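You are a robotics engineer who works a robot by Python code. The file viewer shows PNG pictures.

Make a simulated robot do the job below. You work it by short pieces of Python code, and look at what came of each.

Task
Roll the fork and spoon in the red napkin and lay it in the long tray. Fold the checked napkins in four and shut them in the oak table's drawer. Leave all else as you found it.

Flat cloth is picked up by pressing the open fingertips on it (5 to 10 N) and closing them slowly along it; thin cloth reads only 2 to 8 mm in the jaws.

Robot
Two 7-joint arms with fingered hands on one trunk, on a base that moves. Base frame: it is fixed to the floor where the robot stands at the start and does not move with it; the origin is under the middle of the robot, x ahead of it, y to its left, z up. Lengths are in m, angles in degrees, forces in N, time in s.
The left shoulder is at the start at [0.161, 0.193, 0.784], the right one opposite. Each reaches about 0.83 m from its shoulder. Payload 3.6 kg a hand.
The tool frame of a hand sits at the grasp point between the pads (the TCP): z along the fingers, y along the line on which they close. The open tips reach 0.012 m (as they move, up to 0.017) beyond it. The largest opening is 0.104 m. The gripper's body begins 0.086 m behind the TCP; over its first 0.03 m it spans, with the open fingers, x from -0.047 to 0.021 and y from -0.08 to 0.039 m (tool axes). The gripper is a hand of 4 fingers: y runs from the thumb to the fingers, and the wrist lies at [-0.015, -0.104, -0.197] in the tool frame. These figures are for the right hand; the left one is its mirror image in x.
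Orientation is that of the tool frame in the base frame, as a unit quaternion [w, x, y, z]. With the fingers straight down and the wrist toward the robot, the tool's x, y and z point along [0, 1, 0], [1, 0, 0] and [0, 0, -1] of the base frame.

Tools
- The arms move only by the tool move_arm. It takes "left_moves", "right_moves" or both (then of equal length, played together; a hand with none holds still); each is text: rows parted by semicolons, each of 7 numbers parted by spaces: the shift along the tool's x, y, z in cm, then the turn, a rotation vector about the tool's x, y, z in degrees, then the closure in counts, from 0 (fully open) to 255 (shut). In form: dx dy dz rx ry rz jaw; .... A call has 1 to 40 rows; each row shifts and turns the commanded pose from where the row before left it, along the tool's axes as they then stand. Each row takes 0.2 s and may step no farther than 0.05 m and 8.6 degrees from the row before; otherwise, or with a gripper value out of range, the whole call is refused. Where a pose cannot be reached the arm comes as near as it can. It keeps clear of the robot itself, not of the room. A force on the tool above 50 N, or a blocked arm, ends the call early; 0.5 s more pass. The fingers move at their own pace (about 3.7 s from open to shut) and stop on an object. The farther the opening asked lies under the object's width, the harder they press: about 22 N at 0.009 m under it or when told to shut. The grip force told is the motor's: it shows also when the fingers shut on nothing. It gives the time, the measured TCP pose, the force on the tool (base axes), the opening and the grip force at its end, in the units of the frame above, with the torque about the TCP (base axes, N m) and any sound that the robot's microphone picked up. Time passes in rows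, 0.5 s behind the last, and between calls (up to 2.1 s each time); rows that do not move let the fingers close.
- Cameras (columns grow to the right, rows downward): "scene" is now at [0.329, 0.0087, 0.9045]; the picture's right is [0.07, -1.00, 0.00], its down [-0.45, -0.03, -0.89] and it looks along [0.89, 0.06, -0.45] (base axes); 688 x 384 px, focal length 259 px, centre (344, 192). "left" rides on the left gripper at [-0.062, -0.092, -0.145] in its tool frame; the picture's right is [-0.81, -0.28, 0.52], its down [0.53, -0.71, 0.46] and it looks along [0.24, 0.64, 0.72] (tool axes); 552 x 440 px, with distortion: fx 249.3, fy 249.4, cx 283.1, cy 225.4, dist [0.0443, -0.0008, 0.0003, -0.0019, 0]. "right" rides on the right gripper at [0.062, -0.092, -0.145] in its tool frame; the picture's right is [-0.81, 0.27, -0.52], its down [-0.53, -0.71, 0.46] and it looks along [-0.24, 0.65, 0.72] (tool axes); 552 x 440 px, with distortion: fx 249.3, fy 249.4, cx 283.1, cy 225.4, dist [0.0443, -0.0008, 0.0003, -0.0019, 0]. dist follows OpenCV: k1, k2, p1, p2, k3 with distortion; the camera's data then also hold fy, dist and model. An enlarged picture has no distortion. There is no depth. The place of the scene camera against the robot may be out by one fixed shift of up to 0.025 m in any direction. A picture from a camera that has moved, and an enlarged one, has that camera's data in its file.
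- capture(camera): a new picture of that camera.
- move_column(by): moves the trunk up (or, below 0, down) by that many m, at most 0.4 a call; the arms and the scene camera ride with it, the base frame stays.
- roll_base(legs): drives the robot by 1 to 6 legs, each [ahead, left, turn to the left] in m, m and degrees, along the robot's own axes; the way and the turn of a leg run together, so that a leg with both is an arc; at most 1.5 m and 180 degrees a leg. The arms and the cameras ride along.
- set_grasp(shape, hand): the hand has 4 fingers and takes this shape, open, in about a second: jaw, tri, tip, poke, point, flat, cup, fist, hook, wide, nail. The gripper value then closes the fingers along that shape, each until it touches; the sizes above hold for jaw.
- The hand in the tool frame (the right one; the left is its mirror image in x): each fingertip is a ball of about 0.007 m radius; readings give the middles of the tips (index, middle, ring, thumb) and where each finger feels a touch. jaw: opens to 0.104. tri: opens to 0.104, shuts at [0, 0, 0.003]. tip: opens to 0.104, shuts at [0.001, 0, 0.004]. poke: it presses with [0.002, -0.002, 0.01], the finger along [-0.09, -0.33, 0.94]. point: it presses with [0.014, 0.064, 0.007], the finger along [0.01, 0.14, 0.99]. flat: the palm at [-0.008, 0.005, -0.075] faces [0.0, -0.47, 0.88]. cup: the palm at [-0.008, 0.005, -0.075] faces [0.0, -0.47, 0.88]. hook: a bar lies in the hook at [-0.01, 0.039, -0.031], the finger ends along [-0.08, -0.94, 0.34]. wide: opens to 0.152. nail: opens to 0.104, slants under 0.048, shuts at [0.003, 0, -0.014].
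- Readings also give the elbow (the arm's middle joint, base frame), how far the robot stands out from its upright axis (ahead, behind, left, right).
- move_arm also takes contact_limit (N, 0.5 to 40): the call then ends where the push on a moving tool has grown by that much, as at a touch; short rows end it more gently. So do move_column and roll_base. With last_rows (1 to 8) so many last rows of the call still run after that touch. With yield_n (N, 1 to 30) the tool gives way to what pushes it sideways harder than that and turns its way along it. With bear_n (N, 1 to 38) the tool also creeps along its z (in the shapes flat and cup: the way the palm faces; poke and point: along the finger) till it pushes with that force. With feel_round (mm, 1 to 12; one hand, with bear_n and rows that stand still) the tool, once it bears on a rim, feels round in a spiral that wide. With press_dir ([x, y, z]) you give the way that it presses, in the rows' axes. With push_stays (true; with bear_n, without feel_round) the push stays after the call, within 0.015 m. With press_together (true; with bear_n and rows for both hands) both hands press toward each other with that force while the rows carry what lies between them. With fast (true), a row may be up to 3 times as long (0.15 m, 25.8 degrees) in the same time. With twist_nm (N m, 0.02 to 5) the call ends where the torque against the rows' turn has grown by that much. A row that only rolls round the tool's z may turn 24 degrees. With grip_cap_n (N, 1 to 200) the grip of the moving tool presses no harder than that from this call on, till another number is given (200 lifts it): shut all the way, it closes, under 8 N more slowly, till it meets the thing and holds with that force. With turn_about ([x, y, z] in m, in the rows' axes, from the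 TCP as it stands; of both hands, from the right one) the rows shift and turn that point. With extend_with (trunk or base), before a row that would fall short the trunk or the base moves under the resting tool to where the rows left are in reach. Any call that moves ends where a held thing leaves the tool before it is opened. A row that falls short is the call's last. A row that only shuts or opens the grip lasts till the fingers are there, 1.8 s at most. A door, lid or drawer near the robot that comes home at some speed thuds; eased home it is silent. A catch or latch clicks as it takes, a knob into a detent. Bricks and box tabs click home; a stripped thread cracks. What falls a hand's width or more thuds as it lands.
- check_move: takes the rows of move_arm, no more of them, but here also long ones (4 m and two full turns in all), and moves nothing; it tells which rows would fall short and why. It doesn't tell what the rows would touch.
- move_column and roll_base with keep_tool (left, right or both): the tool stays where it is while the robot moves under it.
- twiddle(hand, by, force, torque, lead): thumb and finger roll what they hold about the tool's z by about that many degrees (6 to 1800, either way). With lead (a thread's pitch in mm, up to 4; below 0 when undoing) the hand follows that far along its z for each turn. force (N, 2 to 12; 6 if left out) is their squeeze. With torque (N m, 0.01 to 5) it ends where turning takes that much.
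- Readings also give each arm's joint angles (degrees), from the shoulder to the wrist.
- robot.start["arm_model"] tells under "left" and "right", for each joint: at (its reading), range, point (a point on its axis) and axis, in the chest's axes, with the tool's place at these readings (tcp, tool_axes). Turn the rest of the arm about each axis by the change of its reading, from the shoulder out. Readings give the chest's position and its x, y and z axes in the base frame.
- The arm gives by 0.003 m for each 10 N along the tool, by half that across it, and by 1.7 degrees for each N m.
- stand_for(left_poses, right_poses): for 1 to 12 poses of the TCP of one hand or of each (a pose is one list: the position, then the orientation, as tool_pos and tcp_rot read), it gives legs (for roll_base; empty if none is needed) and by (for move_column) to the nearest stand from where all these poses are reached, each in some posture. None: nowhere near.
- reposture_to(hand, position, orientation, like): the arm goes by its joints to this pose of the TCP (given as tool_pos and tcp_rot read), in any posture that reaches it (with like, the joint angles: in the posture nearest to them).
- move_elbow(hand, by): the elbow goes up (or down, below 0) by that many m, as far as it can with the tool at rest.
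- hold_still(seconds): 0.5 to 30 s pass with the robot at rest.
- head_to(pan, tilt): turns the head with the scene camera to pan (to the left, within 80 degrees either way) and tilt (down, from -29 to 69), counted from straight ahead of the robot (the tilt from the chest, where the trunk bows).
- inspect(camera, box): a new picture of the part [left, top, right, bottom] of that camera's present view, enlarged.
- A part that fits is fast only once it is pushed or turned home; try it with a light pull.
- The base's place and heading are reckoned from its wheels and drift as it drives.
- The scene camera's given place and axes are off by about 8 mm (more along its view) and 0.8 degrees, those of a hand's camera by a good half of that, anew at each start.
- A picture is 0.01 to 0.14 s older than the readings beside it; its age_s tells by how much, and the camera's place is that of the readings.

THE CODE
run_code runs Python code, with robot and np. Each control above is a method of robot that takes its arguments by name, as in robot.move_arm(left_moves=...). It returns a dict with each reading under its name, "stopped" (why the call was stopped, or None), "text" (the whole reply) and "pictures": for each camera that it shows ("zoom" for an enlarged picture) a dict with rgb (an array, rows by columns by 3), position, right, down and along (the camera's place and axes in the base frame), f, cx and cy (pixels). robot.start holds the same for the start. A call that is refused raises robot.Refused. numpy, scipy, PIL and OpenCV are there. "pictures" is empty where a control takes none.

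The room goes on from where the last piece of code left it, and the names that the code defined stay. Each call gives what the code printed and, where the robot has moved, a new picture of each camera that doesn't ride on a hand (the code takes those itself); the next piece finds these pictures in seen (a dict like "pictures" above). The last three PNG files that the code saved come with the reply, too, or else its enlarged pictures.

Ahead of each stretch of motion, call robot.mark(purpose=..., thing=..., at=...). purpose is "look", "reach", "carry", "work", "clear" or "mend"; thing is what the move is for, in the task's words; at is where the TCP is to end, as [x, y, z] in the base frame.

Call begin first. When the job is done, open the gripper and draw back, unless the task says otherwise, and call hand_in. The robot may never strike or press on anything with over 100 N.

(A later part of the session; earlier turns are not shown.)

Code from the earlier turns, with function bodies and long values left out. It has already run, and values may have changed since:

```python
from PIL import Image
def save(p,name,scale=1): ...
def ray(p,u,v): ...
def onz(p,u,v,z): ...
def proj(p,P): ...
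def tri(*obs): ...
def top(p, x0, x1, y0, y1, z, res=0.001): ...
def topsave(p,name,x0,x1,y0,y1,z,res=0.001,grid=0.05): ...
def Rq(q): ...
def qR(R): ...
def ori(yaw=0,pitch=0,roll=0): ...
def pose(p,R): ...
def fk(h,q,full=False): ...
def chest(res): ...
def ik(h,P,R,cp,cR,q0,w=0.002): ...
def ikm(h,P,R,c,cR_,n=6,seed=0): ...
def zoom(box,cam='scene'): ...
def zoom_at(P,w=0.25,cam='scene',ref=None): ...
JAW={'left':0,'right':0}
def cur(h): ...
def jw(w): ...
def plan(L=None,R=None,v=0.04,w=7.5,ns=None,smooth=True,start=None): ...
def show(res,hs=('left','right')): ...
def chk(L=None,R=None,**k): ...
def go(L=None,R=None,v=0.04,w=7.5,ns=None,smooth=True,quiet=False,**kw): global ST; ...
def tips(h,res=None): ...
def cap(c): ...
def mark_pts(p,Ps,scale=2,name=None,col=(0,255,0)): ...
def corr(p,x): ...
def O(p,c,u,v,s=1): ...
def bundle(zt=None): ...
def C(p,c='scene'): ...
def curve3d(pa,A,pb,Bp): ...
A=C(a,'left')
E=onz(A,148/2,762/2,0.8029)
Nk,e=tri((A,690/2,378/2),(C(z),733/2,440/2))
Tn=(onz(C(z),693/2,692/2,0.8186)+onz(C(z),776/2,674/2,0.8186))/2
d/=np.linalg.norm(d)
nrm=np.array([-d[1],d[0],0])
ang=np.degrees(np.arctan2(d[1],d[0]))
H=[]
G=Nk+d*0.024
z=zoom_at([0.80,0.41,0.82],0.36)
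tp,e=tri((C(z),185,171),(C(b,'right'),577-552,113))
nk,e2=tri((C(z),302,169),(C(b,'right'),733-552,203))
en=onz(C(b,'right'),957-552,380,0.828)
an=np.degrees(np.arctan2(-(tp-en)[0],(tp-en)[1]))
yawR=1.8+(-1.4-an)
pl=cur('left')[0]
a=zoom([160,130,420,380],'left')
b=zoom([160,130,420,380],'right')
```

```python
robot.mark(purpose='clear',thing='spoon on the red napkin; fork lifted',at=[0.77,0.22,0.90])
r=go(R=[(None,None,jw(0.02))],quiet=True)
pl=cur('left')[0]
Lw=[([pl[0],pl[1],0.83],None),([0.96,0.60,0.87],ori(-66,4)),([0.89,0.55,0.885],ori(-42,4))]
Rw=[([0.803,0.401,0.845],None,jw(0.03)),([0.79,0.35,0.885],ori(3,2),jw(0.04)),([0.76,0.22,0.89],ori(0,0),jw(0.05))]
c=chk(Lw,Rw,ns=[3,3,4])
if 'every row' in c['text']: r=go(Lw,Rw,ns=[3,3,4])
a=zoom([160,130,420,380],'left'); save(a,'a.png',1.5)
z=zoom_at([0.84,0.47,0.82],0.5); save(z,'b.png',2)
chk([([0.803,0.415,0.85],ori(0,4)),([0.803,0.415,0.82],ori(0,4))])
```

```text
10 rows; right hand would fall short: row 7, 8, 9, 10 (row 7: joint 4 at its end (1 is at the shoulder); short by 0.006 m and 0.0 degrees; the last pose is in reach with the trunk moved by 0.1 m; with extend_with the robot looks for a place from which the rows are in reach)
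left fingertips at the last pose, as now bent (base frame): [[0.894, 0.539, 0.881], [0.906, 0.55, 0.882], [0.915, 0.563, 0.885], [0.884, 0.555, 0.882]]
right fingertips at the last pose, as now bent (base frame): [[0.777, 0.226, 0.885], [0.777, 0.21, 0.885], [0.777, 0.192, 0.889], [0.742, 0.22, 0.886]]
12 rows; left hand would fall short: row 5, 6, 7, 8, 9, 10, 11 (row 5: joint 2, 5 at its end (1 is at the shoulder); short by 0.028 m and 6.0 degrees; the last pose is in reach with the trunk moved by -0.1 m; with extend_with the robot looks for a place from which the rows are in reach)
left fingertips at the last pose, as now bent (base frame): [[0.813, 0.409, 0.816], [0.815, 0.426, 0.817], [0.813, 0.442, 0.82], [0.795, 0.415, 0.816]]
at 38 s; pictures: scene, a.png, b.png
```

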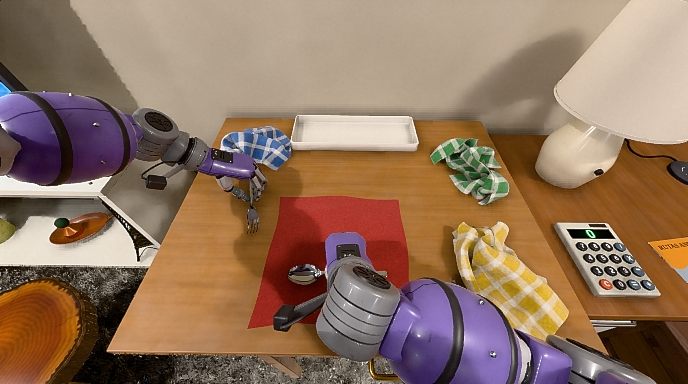

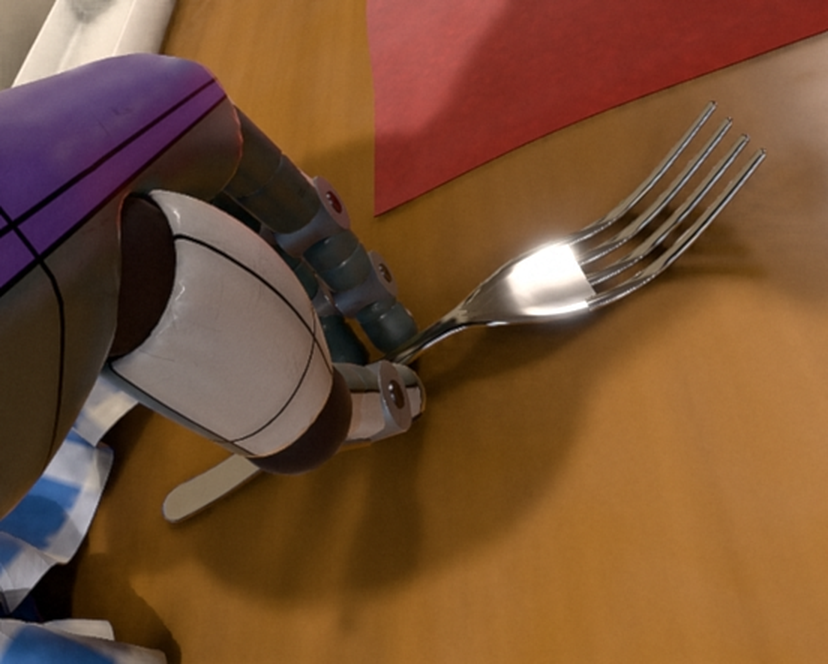

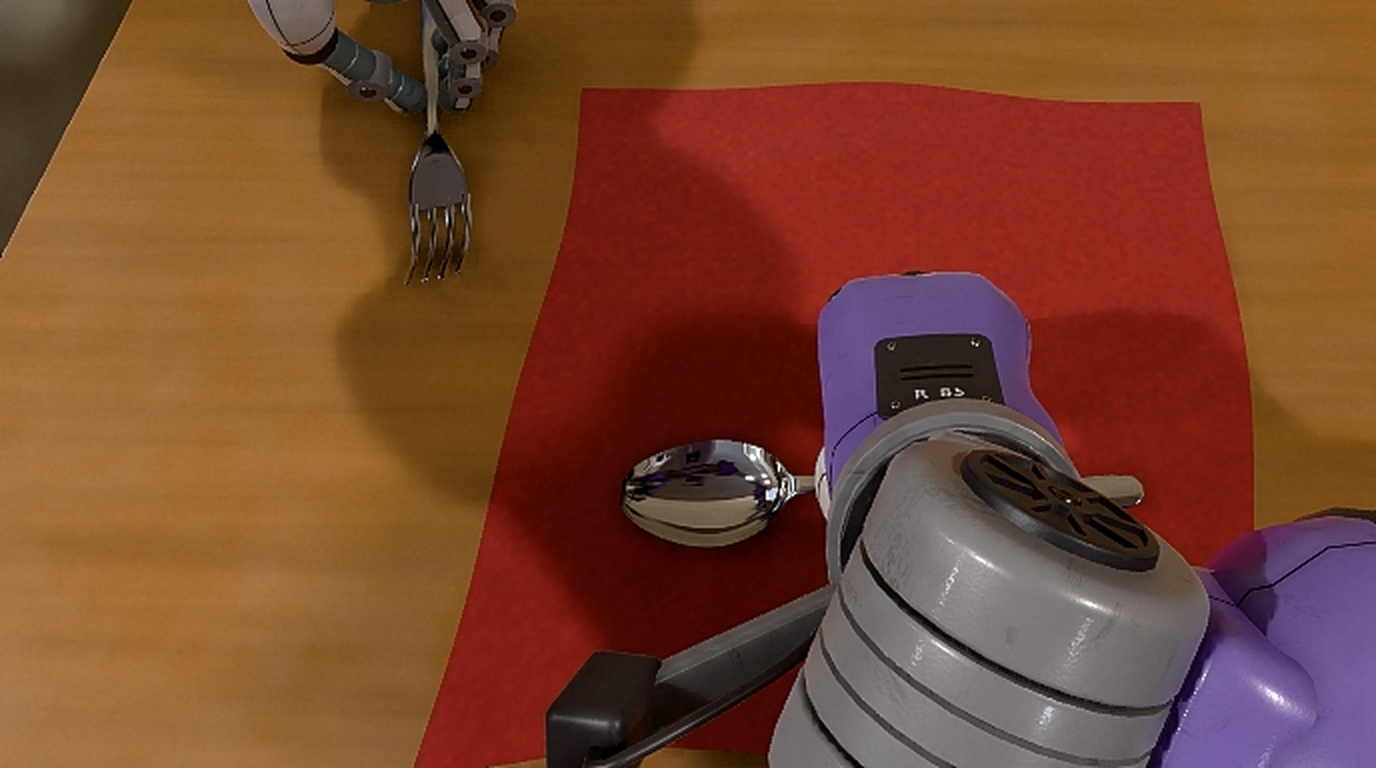

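```python
robot.mark(purpose='carry',thing='fork lifted; right hand clear of the spoon',at=[0.985,0.609,0.892])
ST=robot.move_column(by=0.08); show(ST); print(ST['chest position'],ST['chest axes'],ST['trunk travel left (down, up)'])
a=zoom([160,130,420,380],'left'); save(a,'a.png',1.5)
cp,cR=chest(ST)
for h,P,R in [('left',[0.803,0.415,0.82],ori()),('left',[0.715,0.505,0.812],ori()),('left',[0.78,0.505,0.82],ori(0,25)),('left',[0.85,0.505,0.83],ori(0,-55)),('left',[0.85,0.505,0.85],ori(0,-75)),('left',[0.92,0.505,0.83],ori(0,-55)),('left',[0.99,0.505,0.82],ori(0,-10))]:
    q,e,a_,m=ikm(h,P,R,cp,cR); print(h,P,q.round(0),round(e,3),round(a_,1),round(m))
chk([([0.803,0.415,0.85],ori(0,4)),([0.803,0.415,0.82],ori(0,4))],[([0.78,0.24,0.89],ori(0,0)),([0.76,0.22,0.88],ori(0,0))])
```

```text
t 39.2 stopped: the held thing left the tool; the commanded pose is now the measured one
left [0.9866, 0.6096, 0.8335] ypr [-74.6   4.1   0.4] F [0.4, 0.1, 0.4] w 0.0 g 6.9 q [-66, 138, 51, 65, 163, -43, -95]
right [0.8044, 0.401, 0.8384] ypr [ 3.7  4.  -0.2] F [0.0, 0.0, 0.2] w 0.0195 g 0.0 q [50, 20, -68, 126, -7, -99, 65]
  > left hand out of reach, approached as far as the arm can: row 1
  > stopped: the held thing left the tool; the commanded pose is now the measured one
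[0.4681, 0.3874, 1.2148] [[0.9085, 0.0021, -0.418], [-0.0023, 1.0, 0.0], [0.418, 0.001, 0.9085]] [-0.437, 0.099]
left [0.803, 0.415, 0.82] [ 29.  14. -45. 127. -14. -94.  43.] 0.0 0.0 17
left [0.715, 0.505, 0.812] [ 34.  47. -66. 142.  -8. -90.  74.] 0.01 0.7 2
left [0.78, 0.505, 0.82] [  9.  38. -44. 135. -41. -64.  67.] 0.0 0.0 9
left [0.85, 0.505, 0.83] [  76.   26.  -59.   78.   66. -106.   44.] 0.0 0.0 9
left [0.85, 0.505, 0.85] [  85.   16.  -69.   50.   81. -113.   33.] 0.0 0.0 2
left [0.92, 0.505, 0.83] [  84.   15.  -59.   51.   63. -102.   29.] 0.0 0.0 13
left [0.99, 0.505, 0.82] [ 71.  29. -56.  88.  33. -77.  46.] 0.0 0.0 38
12 rows; left hand would fall short: row 5, 6, 7, 8, 9, 10, 11 (row 5: joint 2, 5 at its end (1 is at the shoulder); short by 0.026 m and 6.0 degrees; the last pose is in reach with the trunk moved by 0.05 m; with extend_with the robot looks for a place from which the rows are in reach)
right hand would fall short: row 9, 10, 11, 12 (row 9: joint 4 at its end (1 is at the shoulder); short by 0.009 m and 0.0 degrees; the last pose is in reach with the trunk moved by 0.05 m; with extend_with the robot looks for a place from which the rows are in reach)
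left fingertips at the last pose, as now bent (base frame): [[0.809, 0.409, 0.816], [0.808, 0.426, 0.817], [0.807, 0.442, 0.821], [0.797, 0.415, 0.816]]
right fingertips at the last pose, as now bent (base frame): [[0.777, 0.226, 0.876], [0.777, 0.21, 0.876], [0.778, 0.192, 0.88], [0.742, 0.22, 0.877]]
at 39 s; pictures: scene, a.png
```

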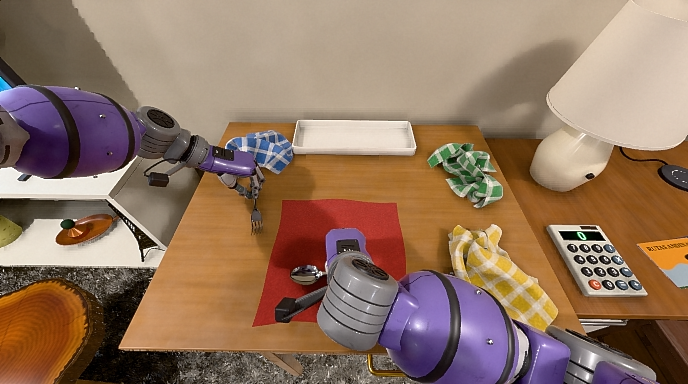

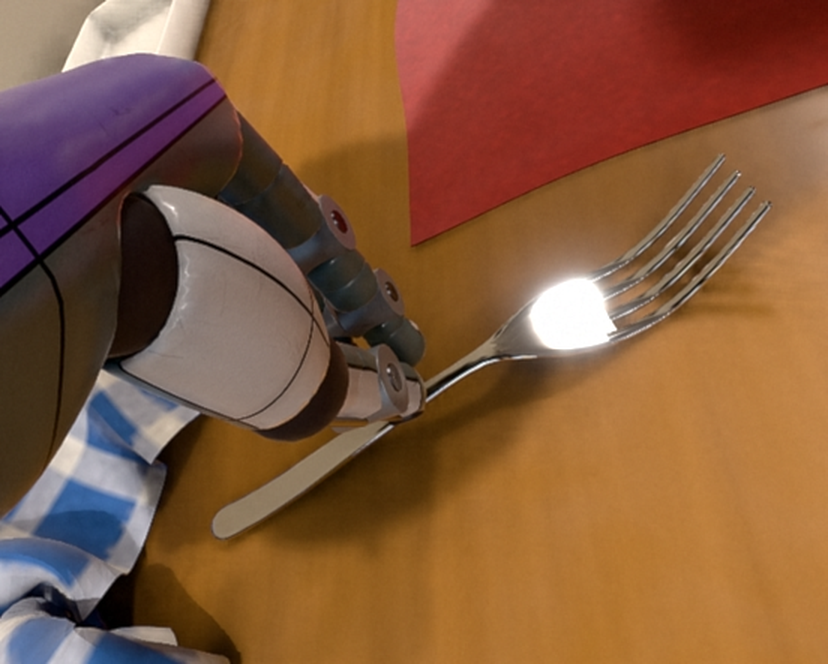

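```python
robot.mark(purpose='mend',thing='fork',at=[0.987,0.61,0.89])
ST=robot.move_column(by=0.055); show(ST); print(ST['chest position'],ST['chest axes'],ST['trunk travel left (down, up)'])
cp,cR=chest(ST)
for h,P,R in [('left',[0.987,0.61,0.812],ori(-74,4)),('left',[0.987,0.61,0.89],ori(-74,4)),('left',[0.803,0.415,0.82],ori()),('left',[0.715,0.505,0.812],ori()),('left',[0.78,0.505,0.82],ori(0,25)),('left',[0.85,0.505,0.83],ori(0,-55)),('left',[0.85,0.505,0.85],ori(0,-75)),('left',[0.92,0.505,0.83],ori(0,-55)),('left',[0.99,0.505,0.82],ori(0,-10))]:
    q,e,a_,m=ikm(h,P,R,cp,cR); print(h,P,q.round(0),round(e,3),round(a_,1),round(m))
```

```text
t 40.5 stopped: None
left [1.0064, 0.6094, 0.9589] ypr [-75.2   5.6   7.3] F [-0.3, 0.1, 0.2] w 0.0 g 2.8 q [-67, 138, 50, 65, 163, -42, -95]
right [0.805, 0.4011, 0.8926] ypr [3.7 4.1 0. ] F [0.5, -0.2, 0.3] w 0.0195 g 0.1 q [22, 5, -44, 122, -19, -89, 37]
  > the left hand was carried 0.02 m aside
[0.4442, 0.3876, 1.2737] [[0.9568, 0.0022, -0.2907], [-0.0023, 1.0, -0.0002], [0.2907, 0.0008, 0.9568]] [-0.492, 0.044]
left [0.987, 0.61, 0.812] [ 62.  18. -10.  34.  61. -78. -92.] 0.0 0.0 32
left [0.987, 0.61, 0.89] [ 64.  31. -32.  55.  82. -77. -74.] 0.0 0.0 38
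left [0.803, 0.415, 0.82] [ 22.  15. -45. 114. -13. -81.  48.] 0.0 0.0 30
left [0.715, 0.505, 0.812] [  6.  37. -44. 131. -13. -75.  57.] 0.0 0.0 13
left [0.78, 0.505, 0.82] [  4.  35. -45. 121. -45. -55.  74.] 0.0 0.0 23
left [0.85, 0.505, 0.83] [ 67.  20. -62.  61.  62. -97.  34.] 0.0 0.0 18
left [0.85, 0.505, 0.85] [  79.   -1.  -60.   11.   63. -103.   11.] 0.005 1.6 9
left [0.92, 0.505, 0.83] [ 79.  -3. -28.  12.  27. -89.   9.] 0.003 1.1 10
left [0.99, 0.505, 0.82] [ 62.  23. -58.  72.  30. -66.  43.] 0.0 0.0 46
at 40 s; pictures: scene
```

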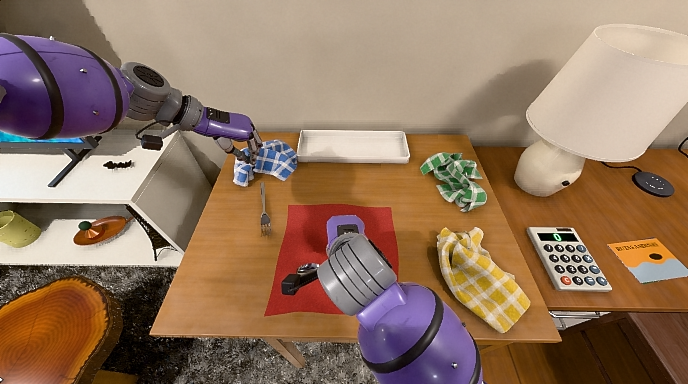

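```python
JAW['right']=jw(0.02)
robot.mark(purpose='reach',thing="red napkin's near edge (right hand)",at=[0.74,0.22,0.87])
r=go(R=[([0.74,0.22,0.875],ori(0,0),jw(0.04))],ns=[6])
robot.mark(purpose='mend',thing='fork',at=[0.987,0.61,0.90])
try:
    ST=robot.reposture_to(hand='left',position=[0.987,0.61,0.90],orientation=qR(ori(-75,3)),like=[64,33,-34,58,82,-77,-74]); show(ST)
    ST=robot.set_grasp(shape='tri',hand='left'); JAW['left']=0; show(ST,['left']); print(ST['left_fingertips'])
except robot.Refused as e: print('refused',e)
a=cap('left'); save(a,'a.png',2)
z=zoom_at([0.88,0.47,0.82],0.55); save(z,'b.png',2)
```

```text
t 42.2 stopped: None
right [0.7393, 0.2206, 0.877] ypr [-0.2  0.2 -0.1] F [0.6, 0.2, 0.4] w 0.0382 g 0.0 q [2, 37, -24, 140, 1, -80, 43]
  > right joints allow a turn about the tool's z of: [60.0, -290.0]
t 51.8 stopped: None
left [0.987, 0.6099, 0.9001] ypr [-74.8   3.1   0.2] F [0.0, 0.2, 0.3] w 0.0 g 2.9 q [64, 31, -32, 56, 82, -79, -73]
right [0.7396, 0.2202, 0.8769] ypr [-0.2  0.2 -0.3] F [-0.2, -0.1, 0.0] w 0.0386 g 0.1 q [2, 37, -24, 140, 1, -80, 43]
t 52.7 stopped: None
left [0.987, 0.6098, 0.9] ypr [-74.9   3.2   0.3] F [-0.3, 0.2, 0.1] w 0.0986 g 0.1 q [64, 31, -32, 56, 82, -79, -73]
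[[-0.0088, 0.0571, 0.0041], [0.0085, 0.0566, 0.0055], [0.0244, -0.0088, -0.0528], [0.0003, -0.0546, 0.0033]]
at 53 s; pictures: scene, a.png, b.png
```

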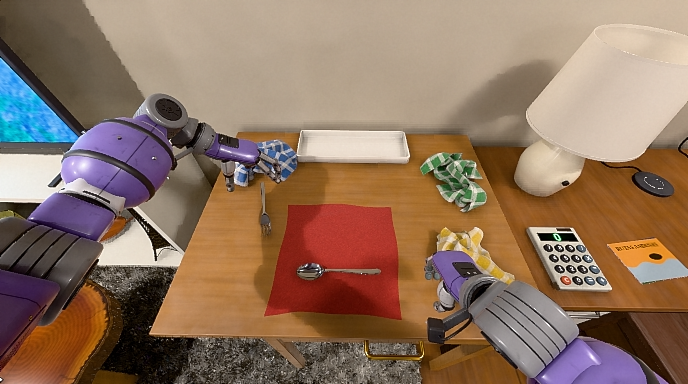

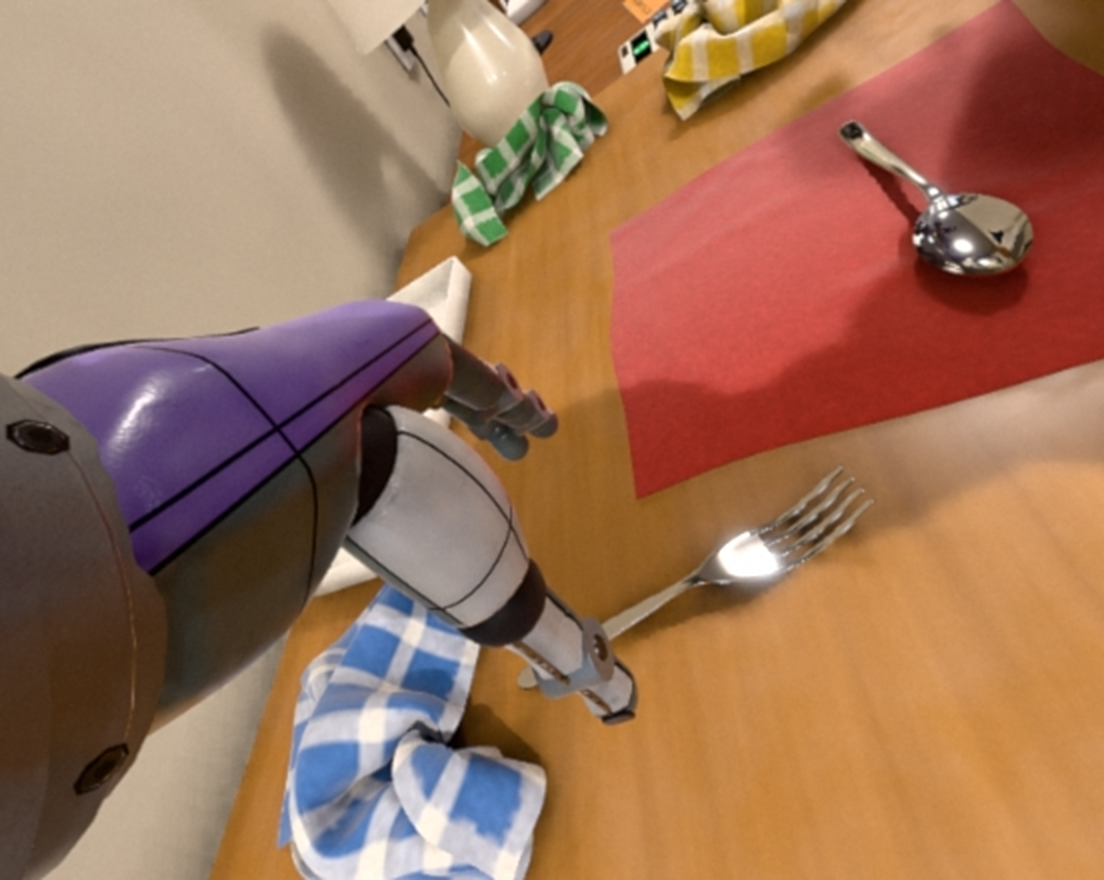

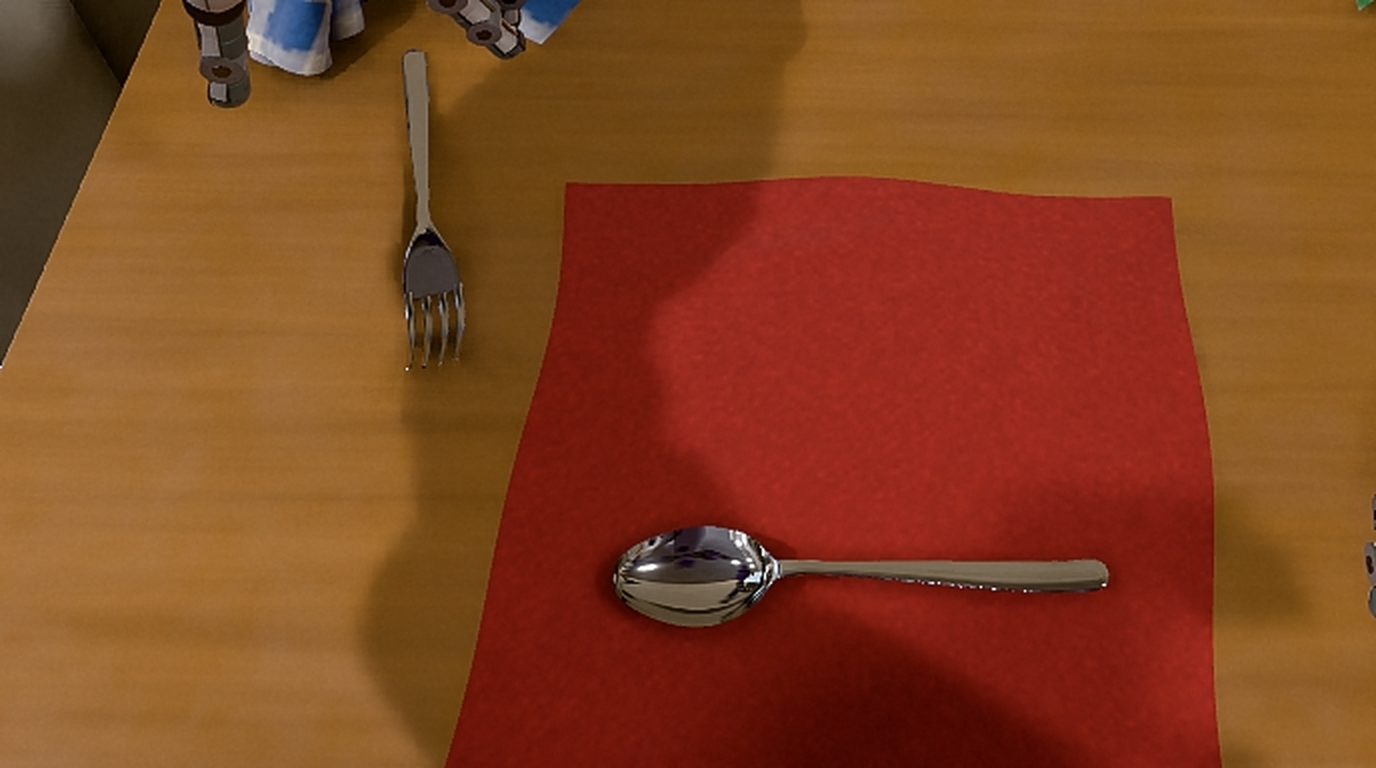

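```python
A=C(a,'left'); Z=C(z)
E=onz(Z,207,25.5,0.8029); Nk,e=tri((A,697/2,578/2),(Z,423/2,222/2)); T1,e1=tri((A,435,251.5),(Z,203.5,184.5)); T4,e4=tri((A,420,234),(Z,228.5,180)); print(E,Nk,e,T1,e1,T4,e4)
d=E-(T1+T4)/2; d[2]=0; d/=np.linalg.norm(d); ang=np.degrees(np.arctan2(d[1],d[0])); G=Nk+d*0.021; print(ang,G)
SPt=onz(Z,307,289.5,0.816); SPe=onz(Z,554,287,0.8045); print('spoon',SPt,SPe,onz(Z,389,284.5,0.816))
robot.mark(purpose='mend',thing='fork',at=[float(G[0]),float(G[1]),0.813])
r=go(L=[([G[0],G[1],0.845],ori(ang-90,2),jw(0.035)),([G[0],G[1],0.8135],None,jw(0.018))],ns=[9,6])
a=zoom([200,200,380,360],'left'); save(a,'a.png',1.5); print(tips('left'),ST['left_fingertips'])
z=zoom_at([0.98,0.61,0.81],0.25); save(z,'b.png',2)
```

```text
[1.075  0.6311 0.8029] [0.965  0.6024 0.8121] [0.0004, 0.0004] [0.8867 0.5917 0.8187] [0.0006, 0.0006] [0.8914 0.5721 0.8181] [0.0007, 0.0007]
14.812145033153488 [0.9853 0.6078 0.8121]
spoon [0.7984 0.497  0.816 ] [0.8054 0.3097 0.8045] [0.8024 0.4357 0.816 ]
t 56.2 stopped: None
left [0.9846, 0.6077, 0.8136] ypr [-75.3   2.1  -0. ] F [0.2, 0.4, 0.1] w 0.022 g 4.8 q [65, 24, -33, 36, 80, -72, -88]
  > left joints allow a turn about the tool's z of: [0.0, -180.0]
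[[0.9803 0.5886 0.8099]
 [0.9981 0.5927 0.8107]
 [1.0061 0.6228 0.8689]
 [0.98   0.6253 0.8103]] [[-0.009, 0.0172, 0.0043], [0.0093, 0.0178, 0.0035], [0.0246, -0.0071, -0.0556], [0.0, -0.0183, 0.0026]]
at 56 s; pictures: scene, a.png, b.png
```

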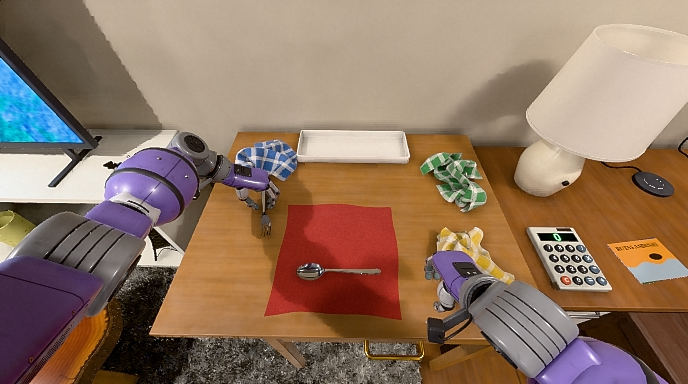

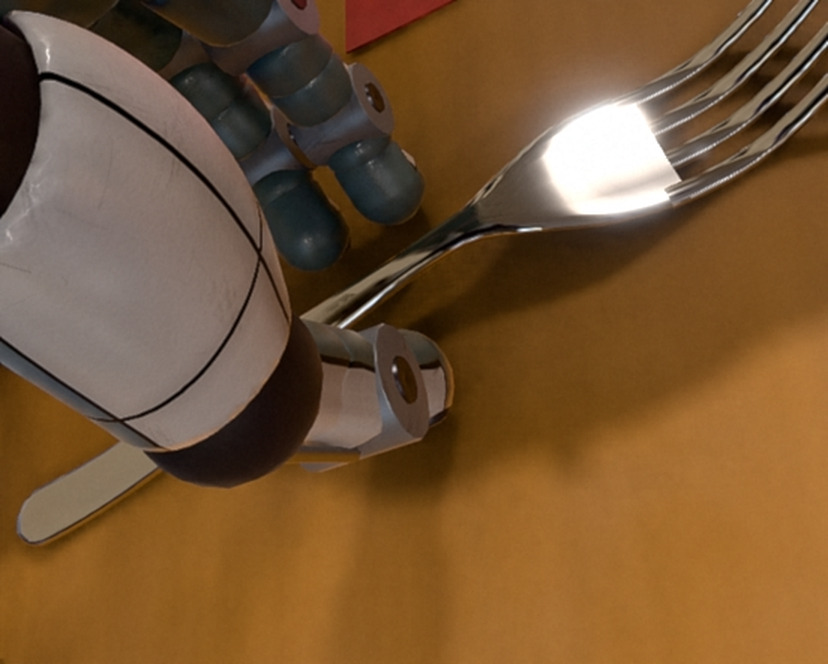

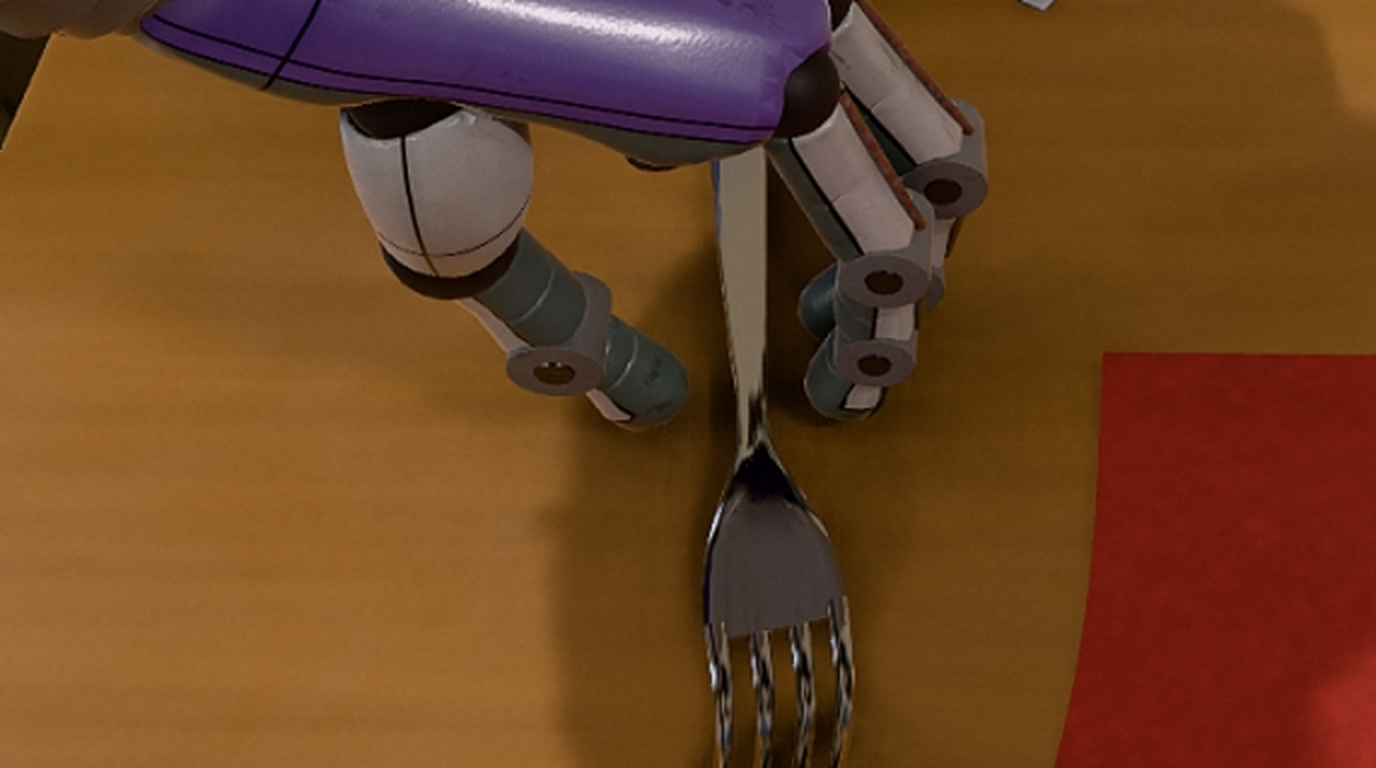

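```python
r=go(L=[([G[0],G[1],0.812],None,jw(0.016)),(None,None,255),(None,None,255),(None,None,255),(None,None,255)],grip_cap_n=6)
print(ST['left_fingertips'])
a=zoom([220,220,340,320],'left'); save(a,'a.png',1.5)
z=zoom_at([0.98,0.61,0.81],0.2); save(z,'b.png',2)
```

```text
t 58.3 stopped: None
left [0.9856, 0.6087, 0.8125] ypr [-75.3   1.9  -0.5] F [-0.5, 0.6, 2.5] w 0.0031 g 6.1 q [66, 23, -33, 33, 80, -73, -89]
  > left_mean force: [-0.24, 0.58, 2.43]
  > left_touch: [[-0.009, 0.0023, 0.0044], [0.0087, 0.0015, 0.0036], -, [-0.0009, -0.0078, 0.0048]]
  > right_mean force: [-0.08, -0.16, 0.08]
  > left joints allow a turn about the tool's z of: [0.0, -180.0]
[[-0.0088, 0.0076, 0.0038], [0.0095, 0.0068, 0.0037], [0.0249, -0.0063, -0.0629], [-0.0001, -0.0107, 0.003]]
at 58 s; pictures: scene, a.png, b.png
```

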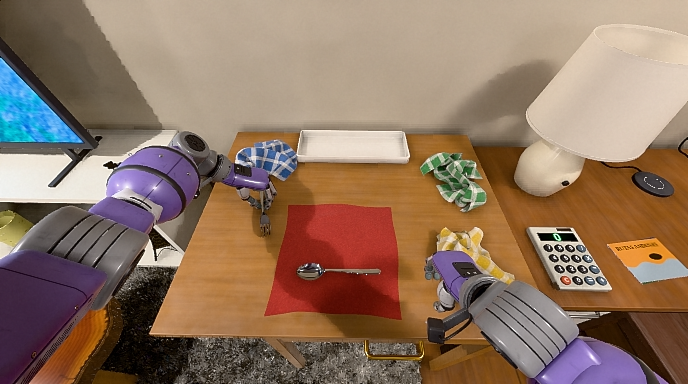

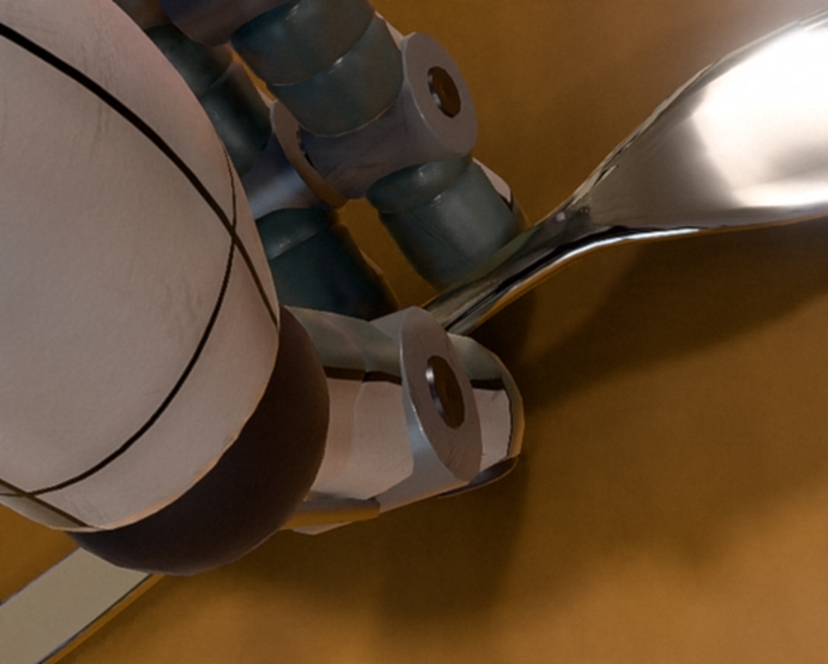

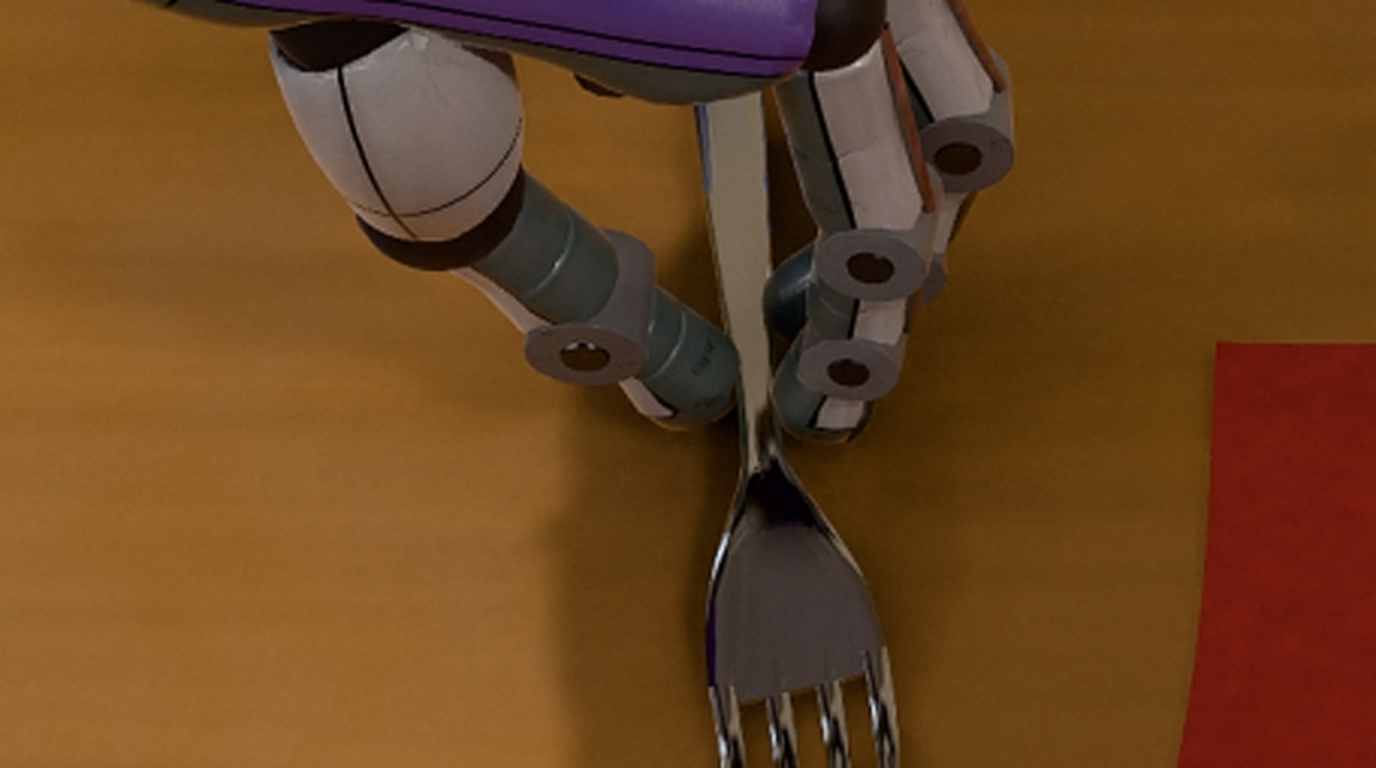

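```python
robot.mark(purpose='carry',thing='fork to the red napkin',at=[0.803,0.415,0.85])
pl=cur('left')[0]
Lw=[([pl[0],pl[1],0.82],None),([pl[0],pl[1],0.84],None),([0.92,0.56,0.875],ori(-50,2)),([0.803,0.415,0.855],ori(1,2))]
c=chk(Lw,ns=[3,3,4,8])
if 'every row' in c['text']: r=go(L=Lw,ns=[3,3,4,8])
a=zoom([160,130,420,380],'left'); save(a,'a.png',2)
z=zoom_at([0.80,0.41,0.82],0.36); save(z,'b.png',2)
```

```text
18 rows; every row is in reach
left fingertips at the last pose, as now bent (base frame): [[0.81, 0.406, 0.849], [0.81, 0.424, 0.849], [0.794, 0.439, 0.916], [0.792, 0.414, 0.85]]
t 62.4 stopped: None
left [0.8027, 0.4143, 0.8538] ypr [ 1.1  2.3 -0. ] F [0.1, 0.2, 0.0] w 0.0029 g 6.5 q [20, 12, -42, 120, -17, -85, 44]
  > left_touch: [[-0.009, 0.0021, 0.0041], [0.0096, 0.0028, 0.0042], -, [-0.0002, -0.0048, 0.0029]]
  > left joints allow a turn about the tool's z of: [260.0, -30.0]
at 62 s; pictures: scene, a.png, b.png
```

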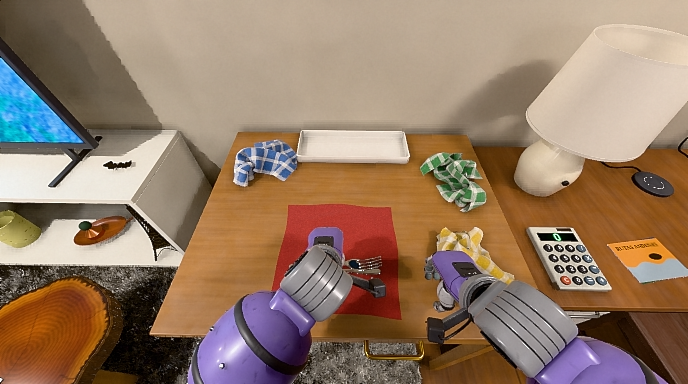

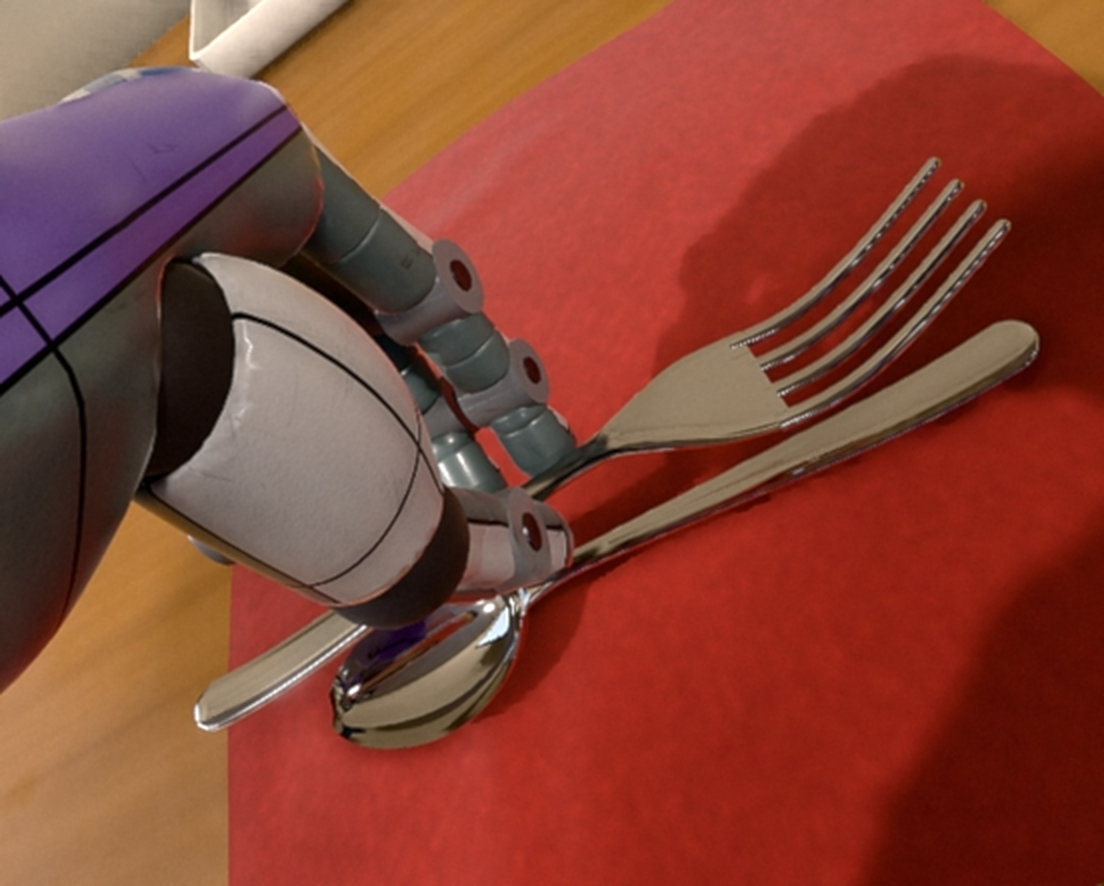

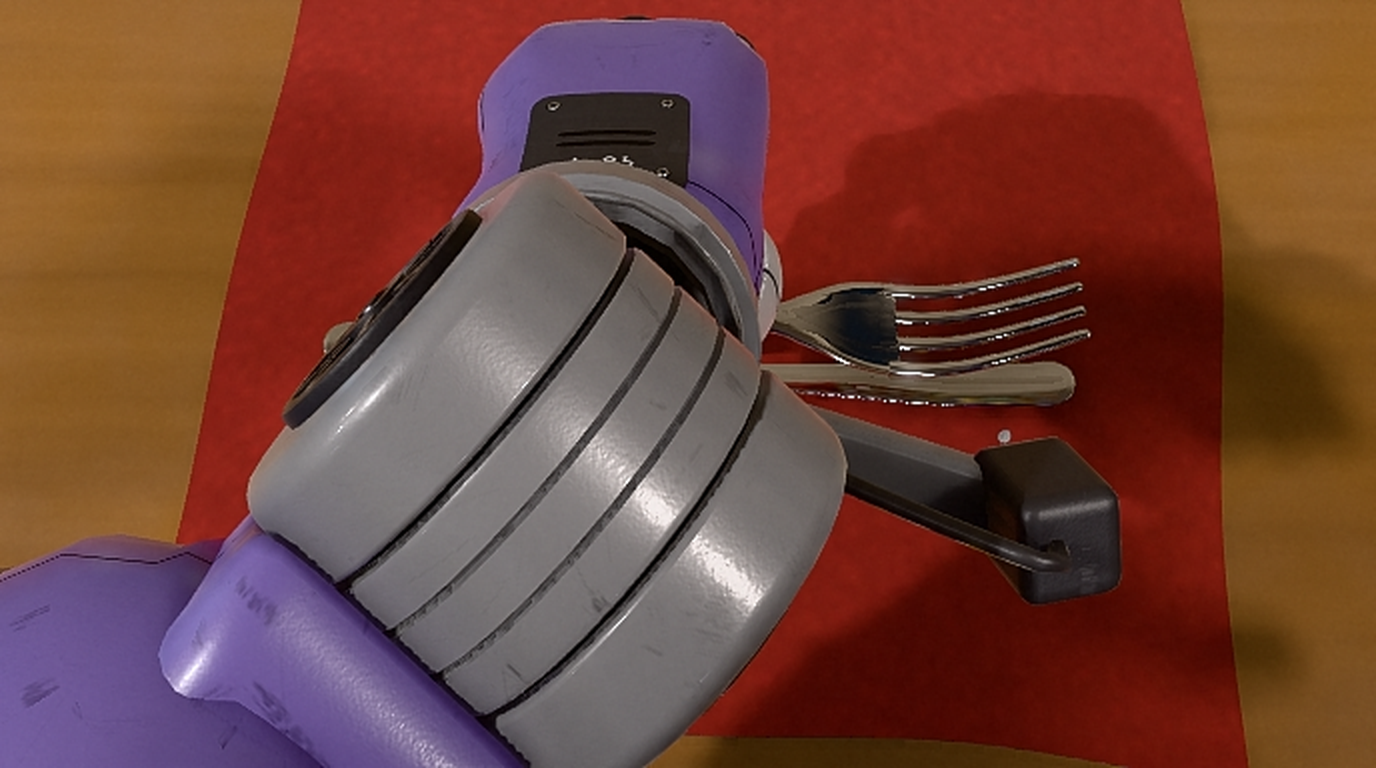

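```python
A=C(a,'left'); Z=C(z)
Ta,e1=tri((A,468,80),(Z,539,131.5)); Tb,e2=tri((A,503,111.5),(Z,543.5,167)); E,e3=tri((A,99,358),(Z,162,170)); print(Ta,e1,Tb,e2,E,e3)
Tm=(Ta+Tb)/2; pl=cur('left')[0]
af=np.degrees(np.arctan2(-(E-Tm)[0],(E-Tm)[1])); asp=np.degrees(np.arctan2(-(SPt-SPe)[0],(SPt-SPe)[1])); print(af,asp)
xf=np.interp(pl[1],[Tm[1],E[1]],[Tm[0],E[0]]); ty=pl[1]-(E[1]+Tm[1])/2+0.405
xs=np.interp(ty,[SPe[1],SPt[1]],[SPe[0],SPt[0]]); tx=pl[0]+xs-xf; print(tx,ty)
robot.mark(purpose='carry',thing='fork onto the spoon in the red napkin',at=[float(tx),float(ty),0.825])
r=go(L=[([tx,ty,0.836],ori(1.1+asp-af,2)),([tx,ty,0.8255],None)],ns=[2,3])
a=zoom([160,130,420,380],'left'); save(a,'a.png',2)
```

```text
[0.8167 0.3132 0.8545] [0.0002, 0.0002] [0.7972 0.3124 0.8543] [0.0005, 0.0005] [0.7974 0.5077 0.8479] [0.0008, 0.0008]
2.8159244725672807 2.1649096910480323
0.8024410212903229 0.4090162614994248
t 63.7 stopped: None
left [0.8021, 0.4091, 0.8245] ypr [0.3 1.7 0.1] F [-0.1, 0.1, 0.1] w 0.0029 g 6.1 q [18, 12, -43, 115, -17, -80, 45]
  > left_touch: [[-0.0098, 0.0026, 0.0043], [0.009, 0.002, 0.0036], -, [0.0002, -0.0049, 0.0026]]
  > left joints allow a turn about the tool's z of: [260.0, -30.0]
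at 64 s; pictures: scene, a.png
```

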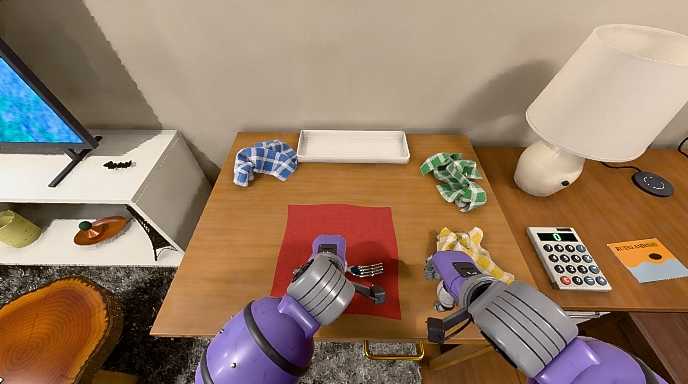

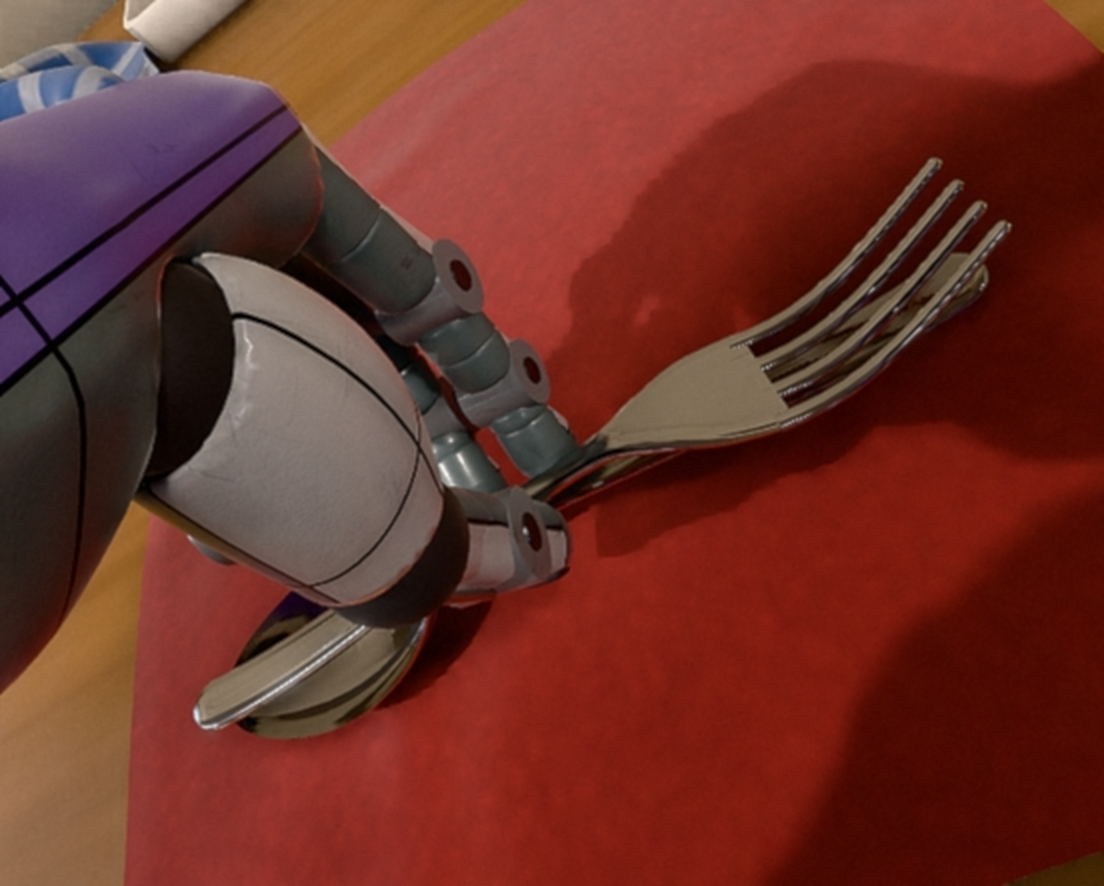

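```python
robot.mark(purpose='clear',thing='fork on the red napkin',at=[0.80,0.41,0.855])
r=go(L=[([tx,ty,0.8235],None),(None,None,jw(0.022))],quiet=True)
robot.mark(purpose='reach',thing="red napkin's near edge",at=[0.737,0.315,0.83])
Lw=[([tx,ty+0.003,0.852],None,jw(0.028)),([0.765,0.475,0.86],ori(0,1),jw(0.032)),([0.742,0.51,0.835],ori(-1,0),jw(0.032))]
Rw=[(None,None,jw(0.034)),([0.738,0.27,0.865],None,jw(0.032)),([0.736,0.318,0.835],ori(-1,0),jw(0.032))]
c=chk(Lw,Rw,ns=[2,3,3])
if 'every row' in c['text']: r=go(Lw,Rw,ns=[2,3,3])
a=cap('left'); b=cap('right'); 
Image.fromarray(np.hstack([mark_pts(C(a,'left'),tips('left'),1.5),mark_pts(C(b,'right'),tips('right'),1.5)])).save('a.png')
z=zoom_at([0.78,0.41,0.82],0.4); save(z,'b.png',2)
```

```text
8 rows; every row is in reach
left fingertips at the last pose, as now bent (base frame): [[0.76, 0.501, 0.831], [0.76, 0.519, 0.831], [0.735, 0.535, 0.891], [0.723, 0.51, 0.832]]
right fingertips at the last pose, as now bent (base frame): [[0.763, 0.324, 0.831], [0.763, 0.307, 0.831], [0.762, 0.29, 0.834], [0.708, 0.319, 0.832]]
t 67.4 stopped: None
left [0.7413, 0.5105, 0.8346] ypr [-0.8  0.5 -0.2] F [-0.3, 0.2, 0.2] w 0.0308 g 0.0 q [4, 30, -33, 132, -8, -76, 45]
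right [0.736, 0.3184, 0.8351] ypr [-0.8  0.2  0.1] F [-0.1, -0.2, 0.4] w 0.0328 g 0.0 q [7, 21, -40, 130, -17, -82, 45]
  > left joints allow a turn about the tool's z of: [300.0, -50.0]
  > right joints allow a turn about the tool's z of: [30.0, -300.0]
at 67 s; pictures: scene, a.png, b.png
```

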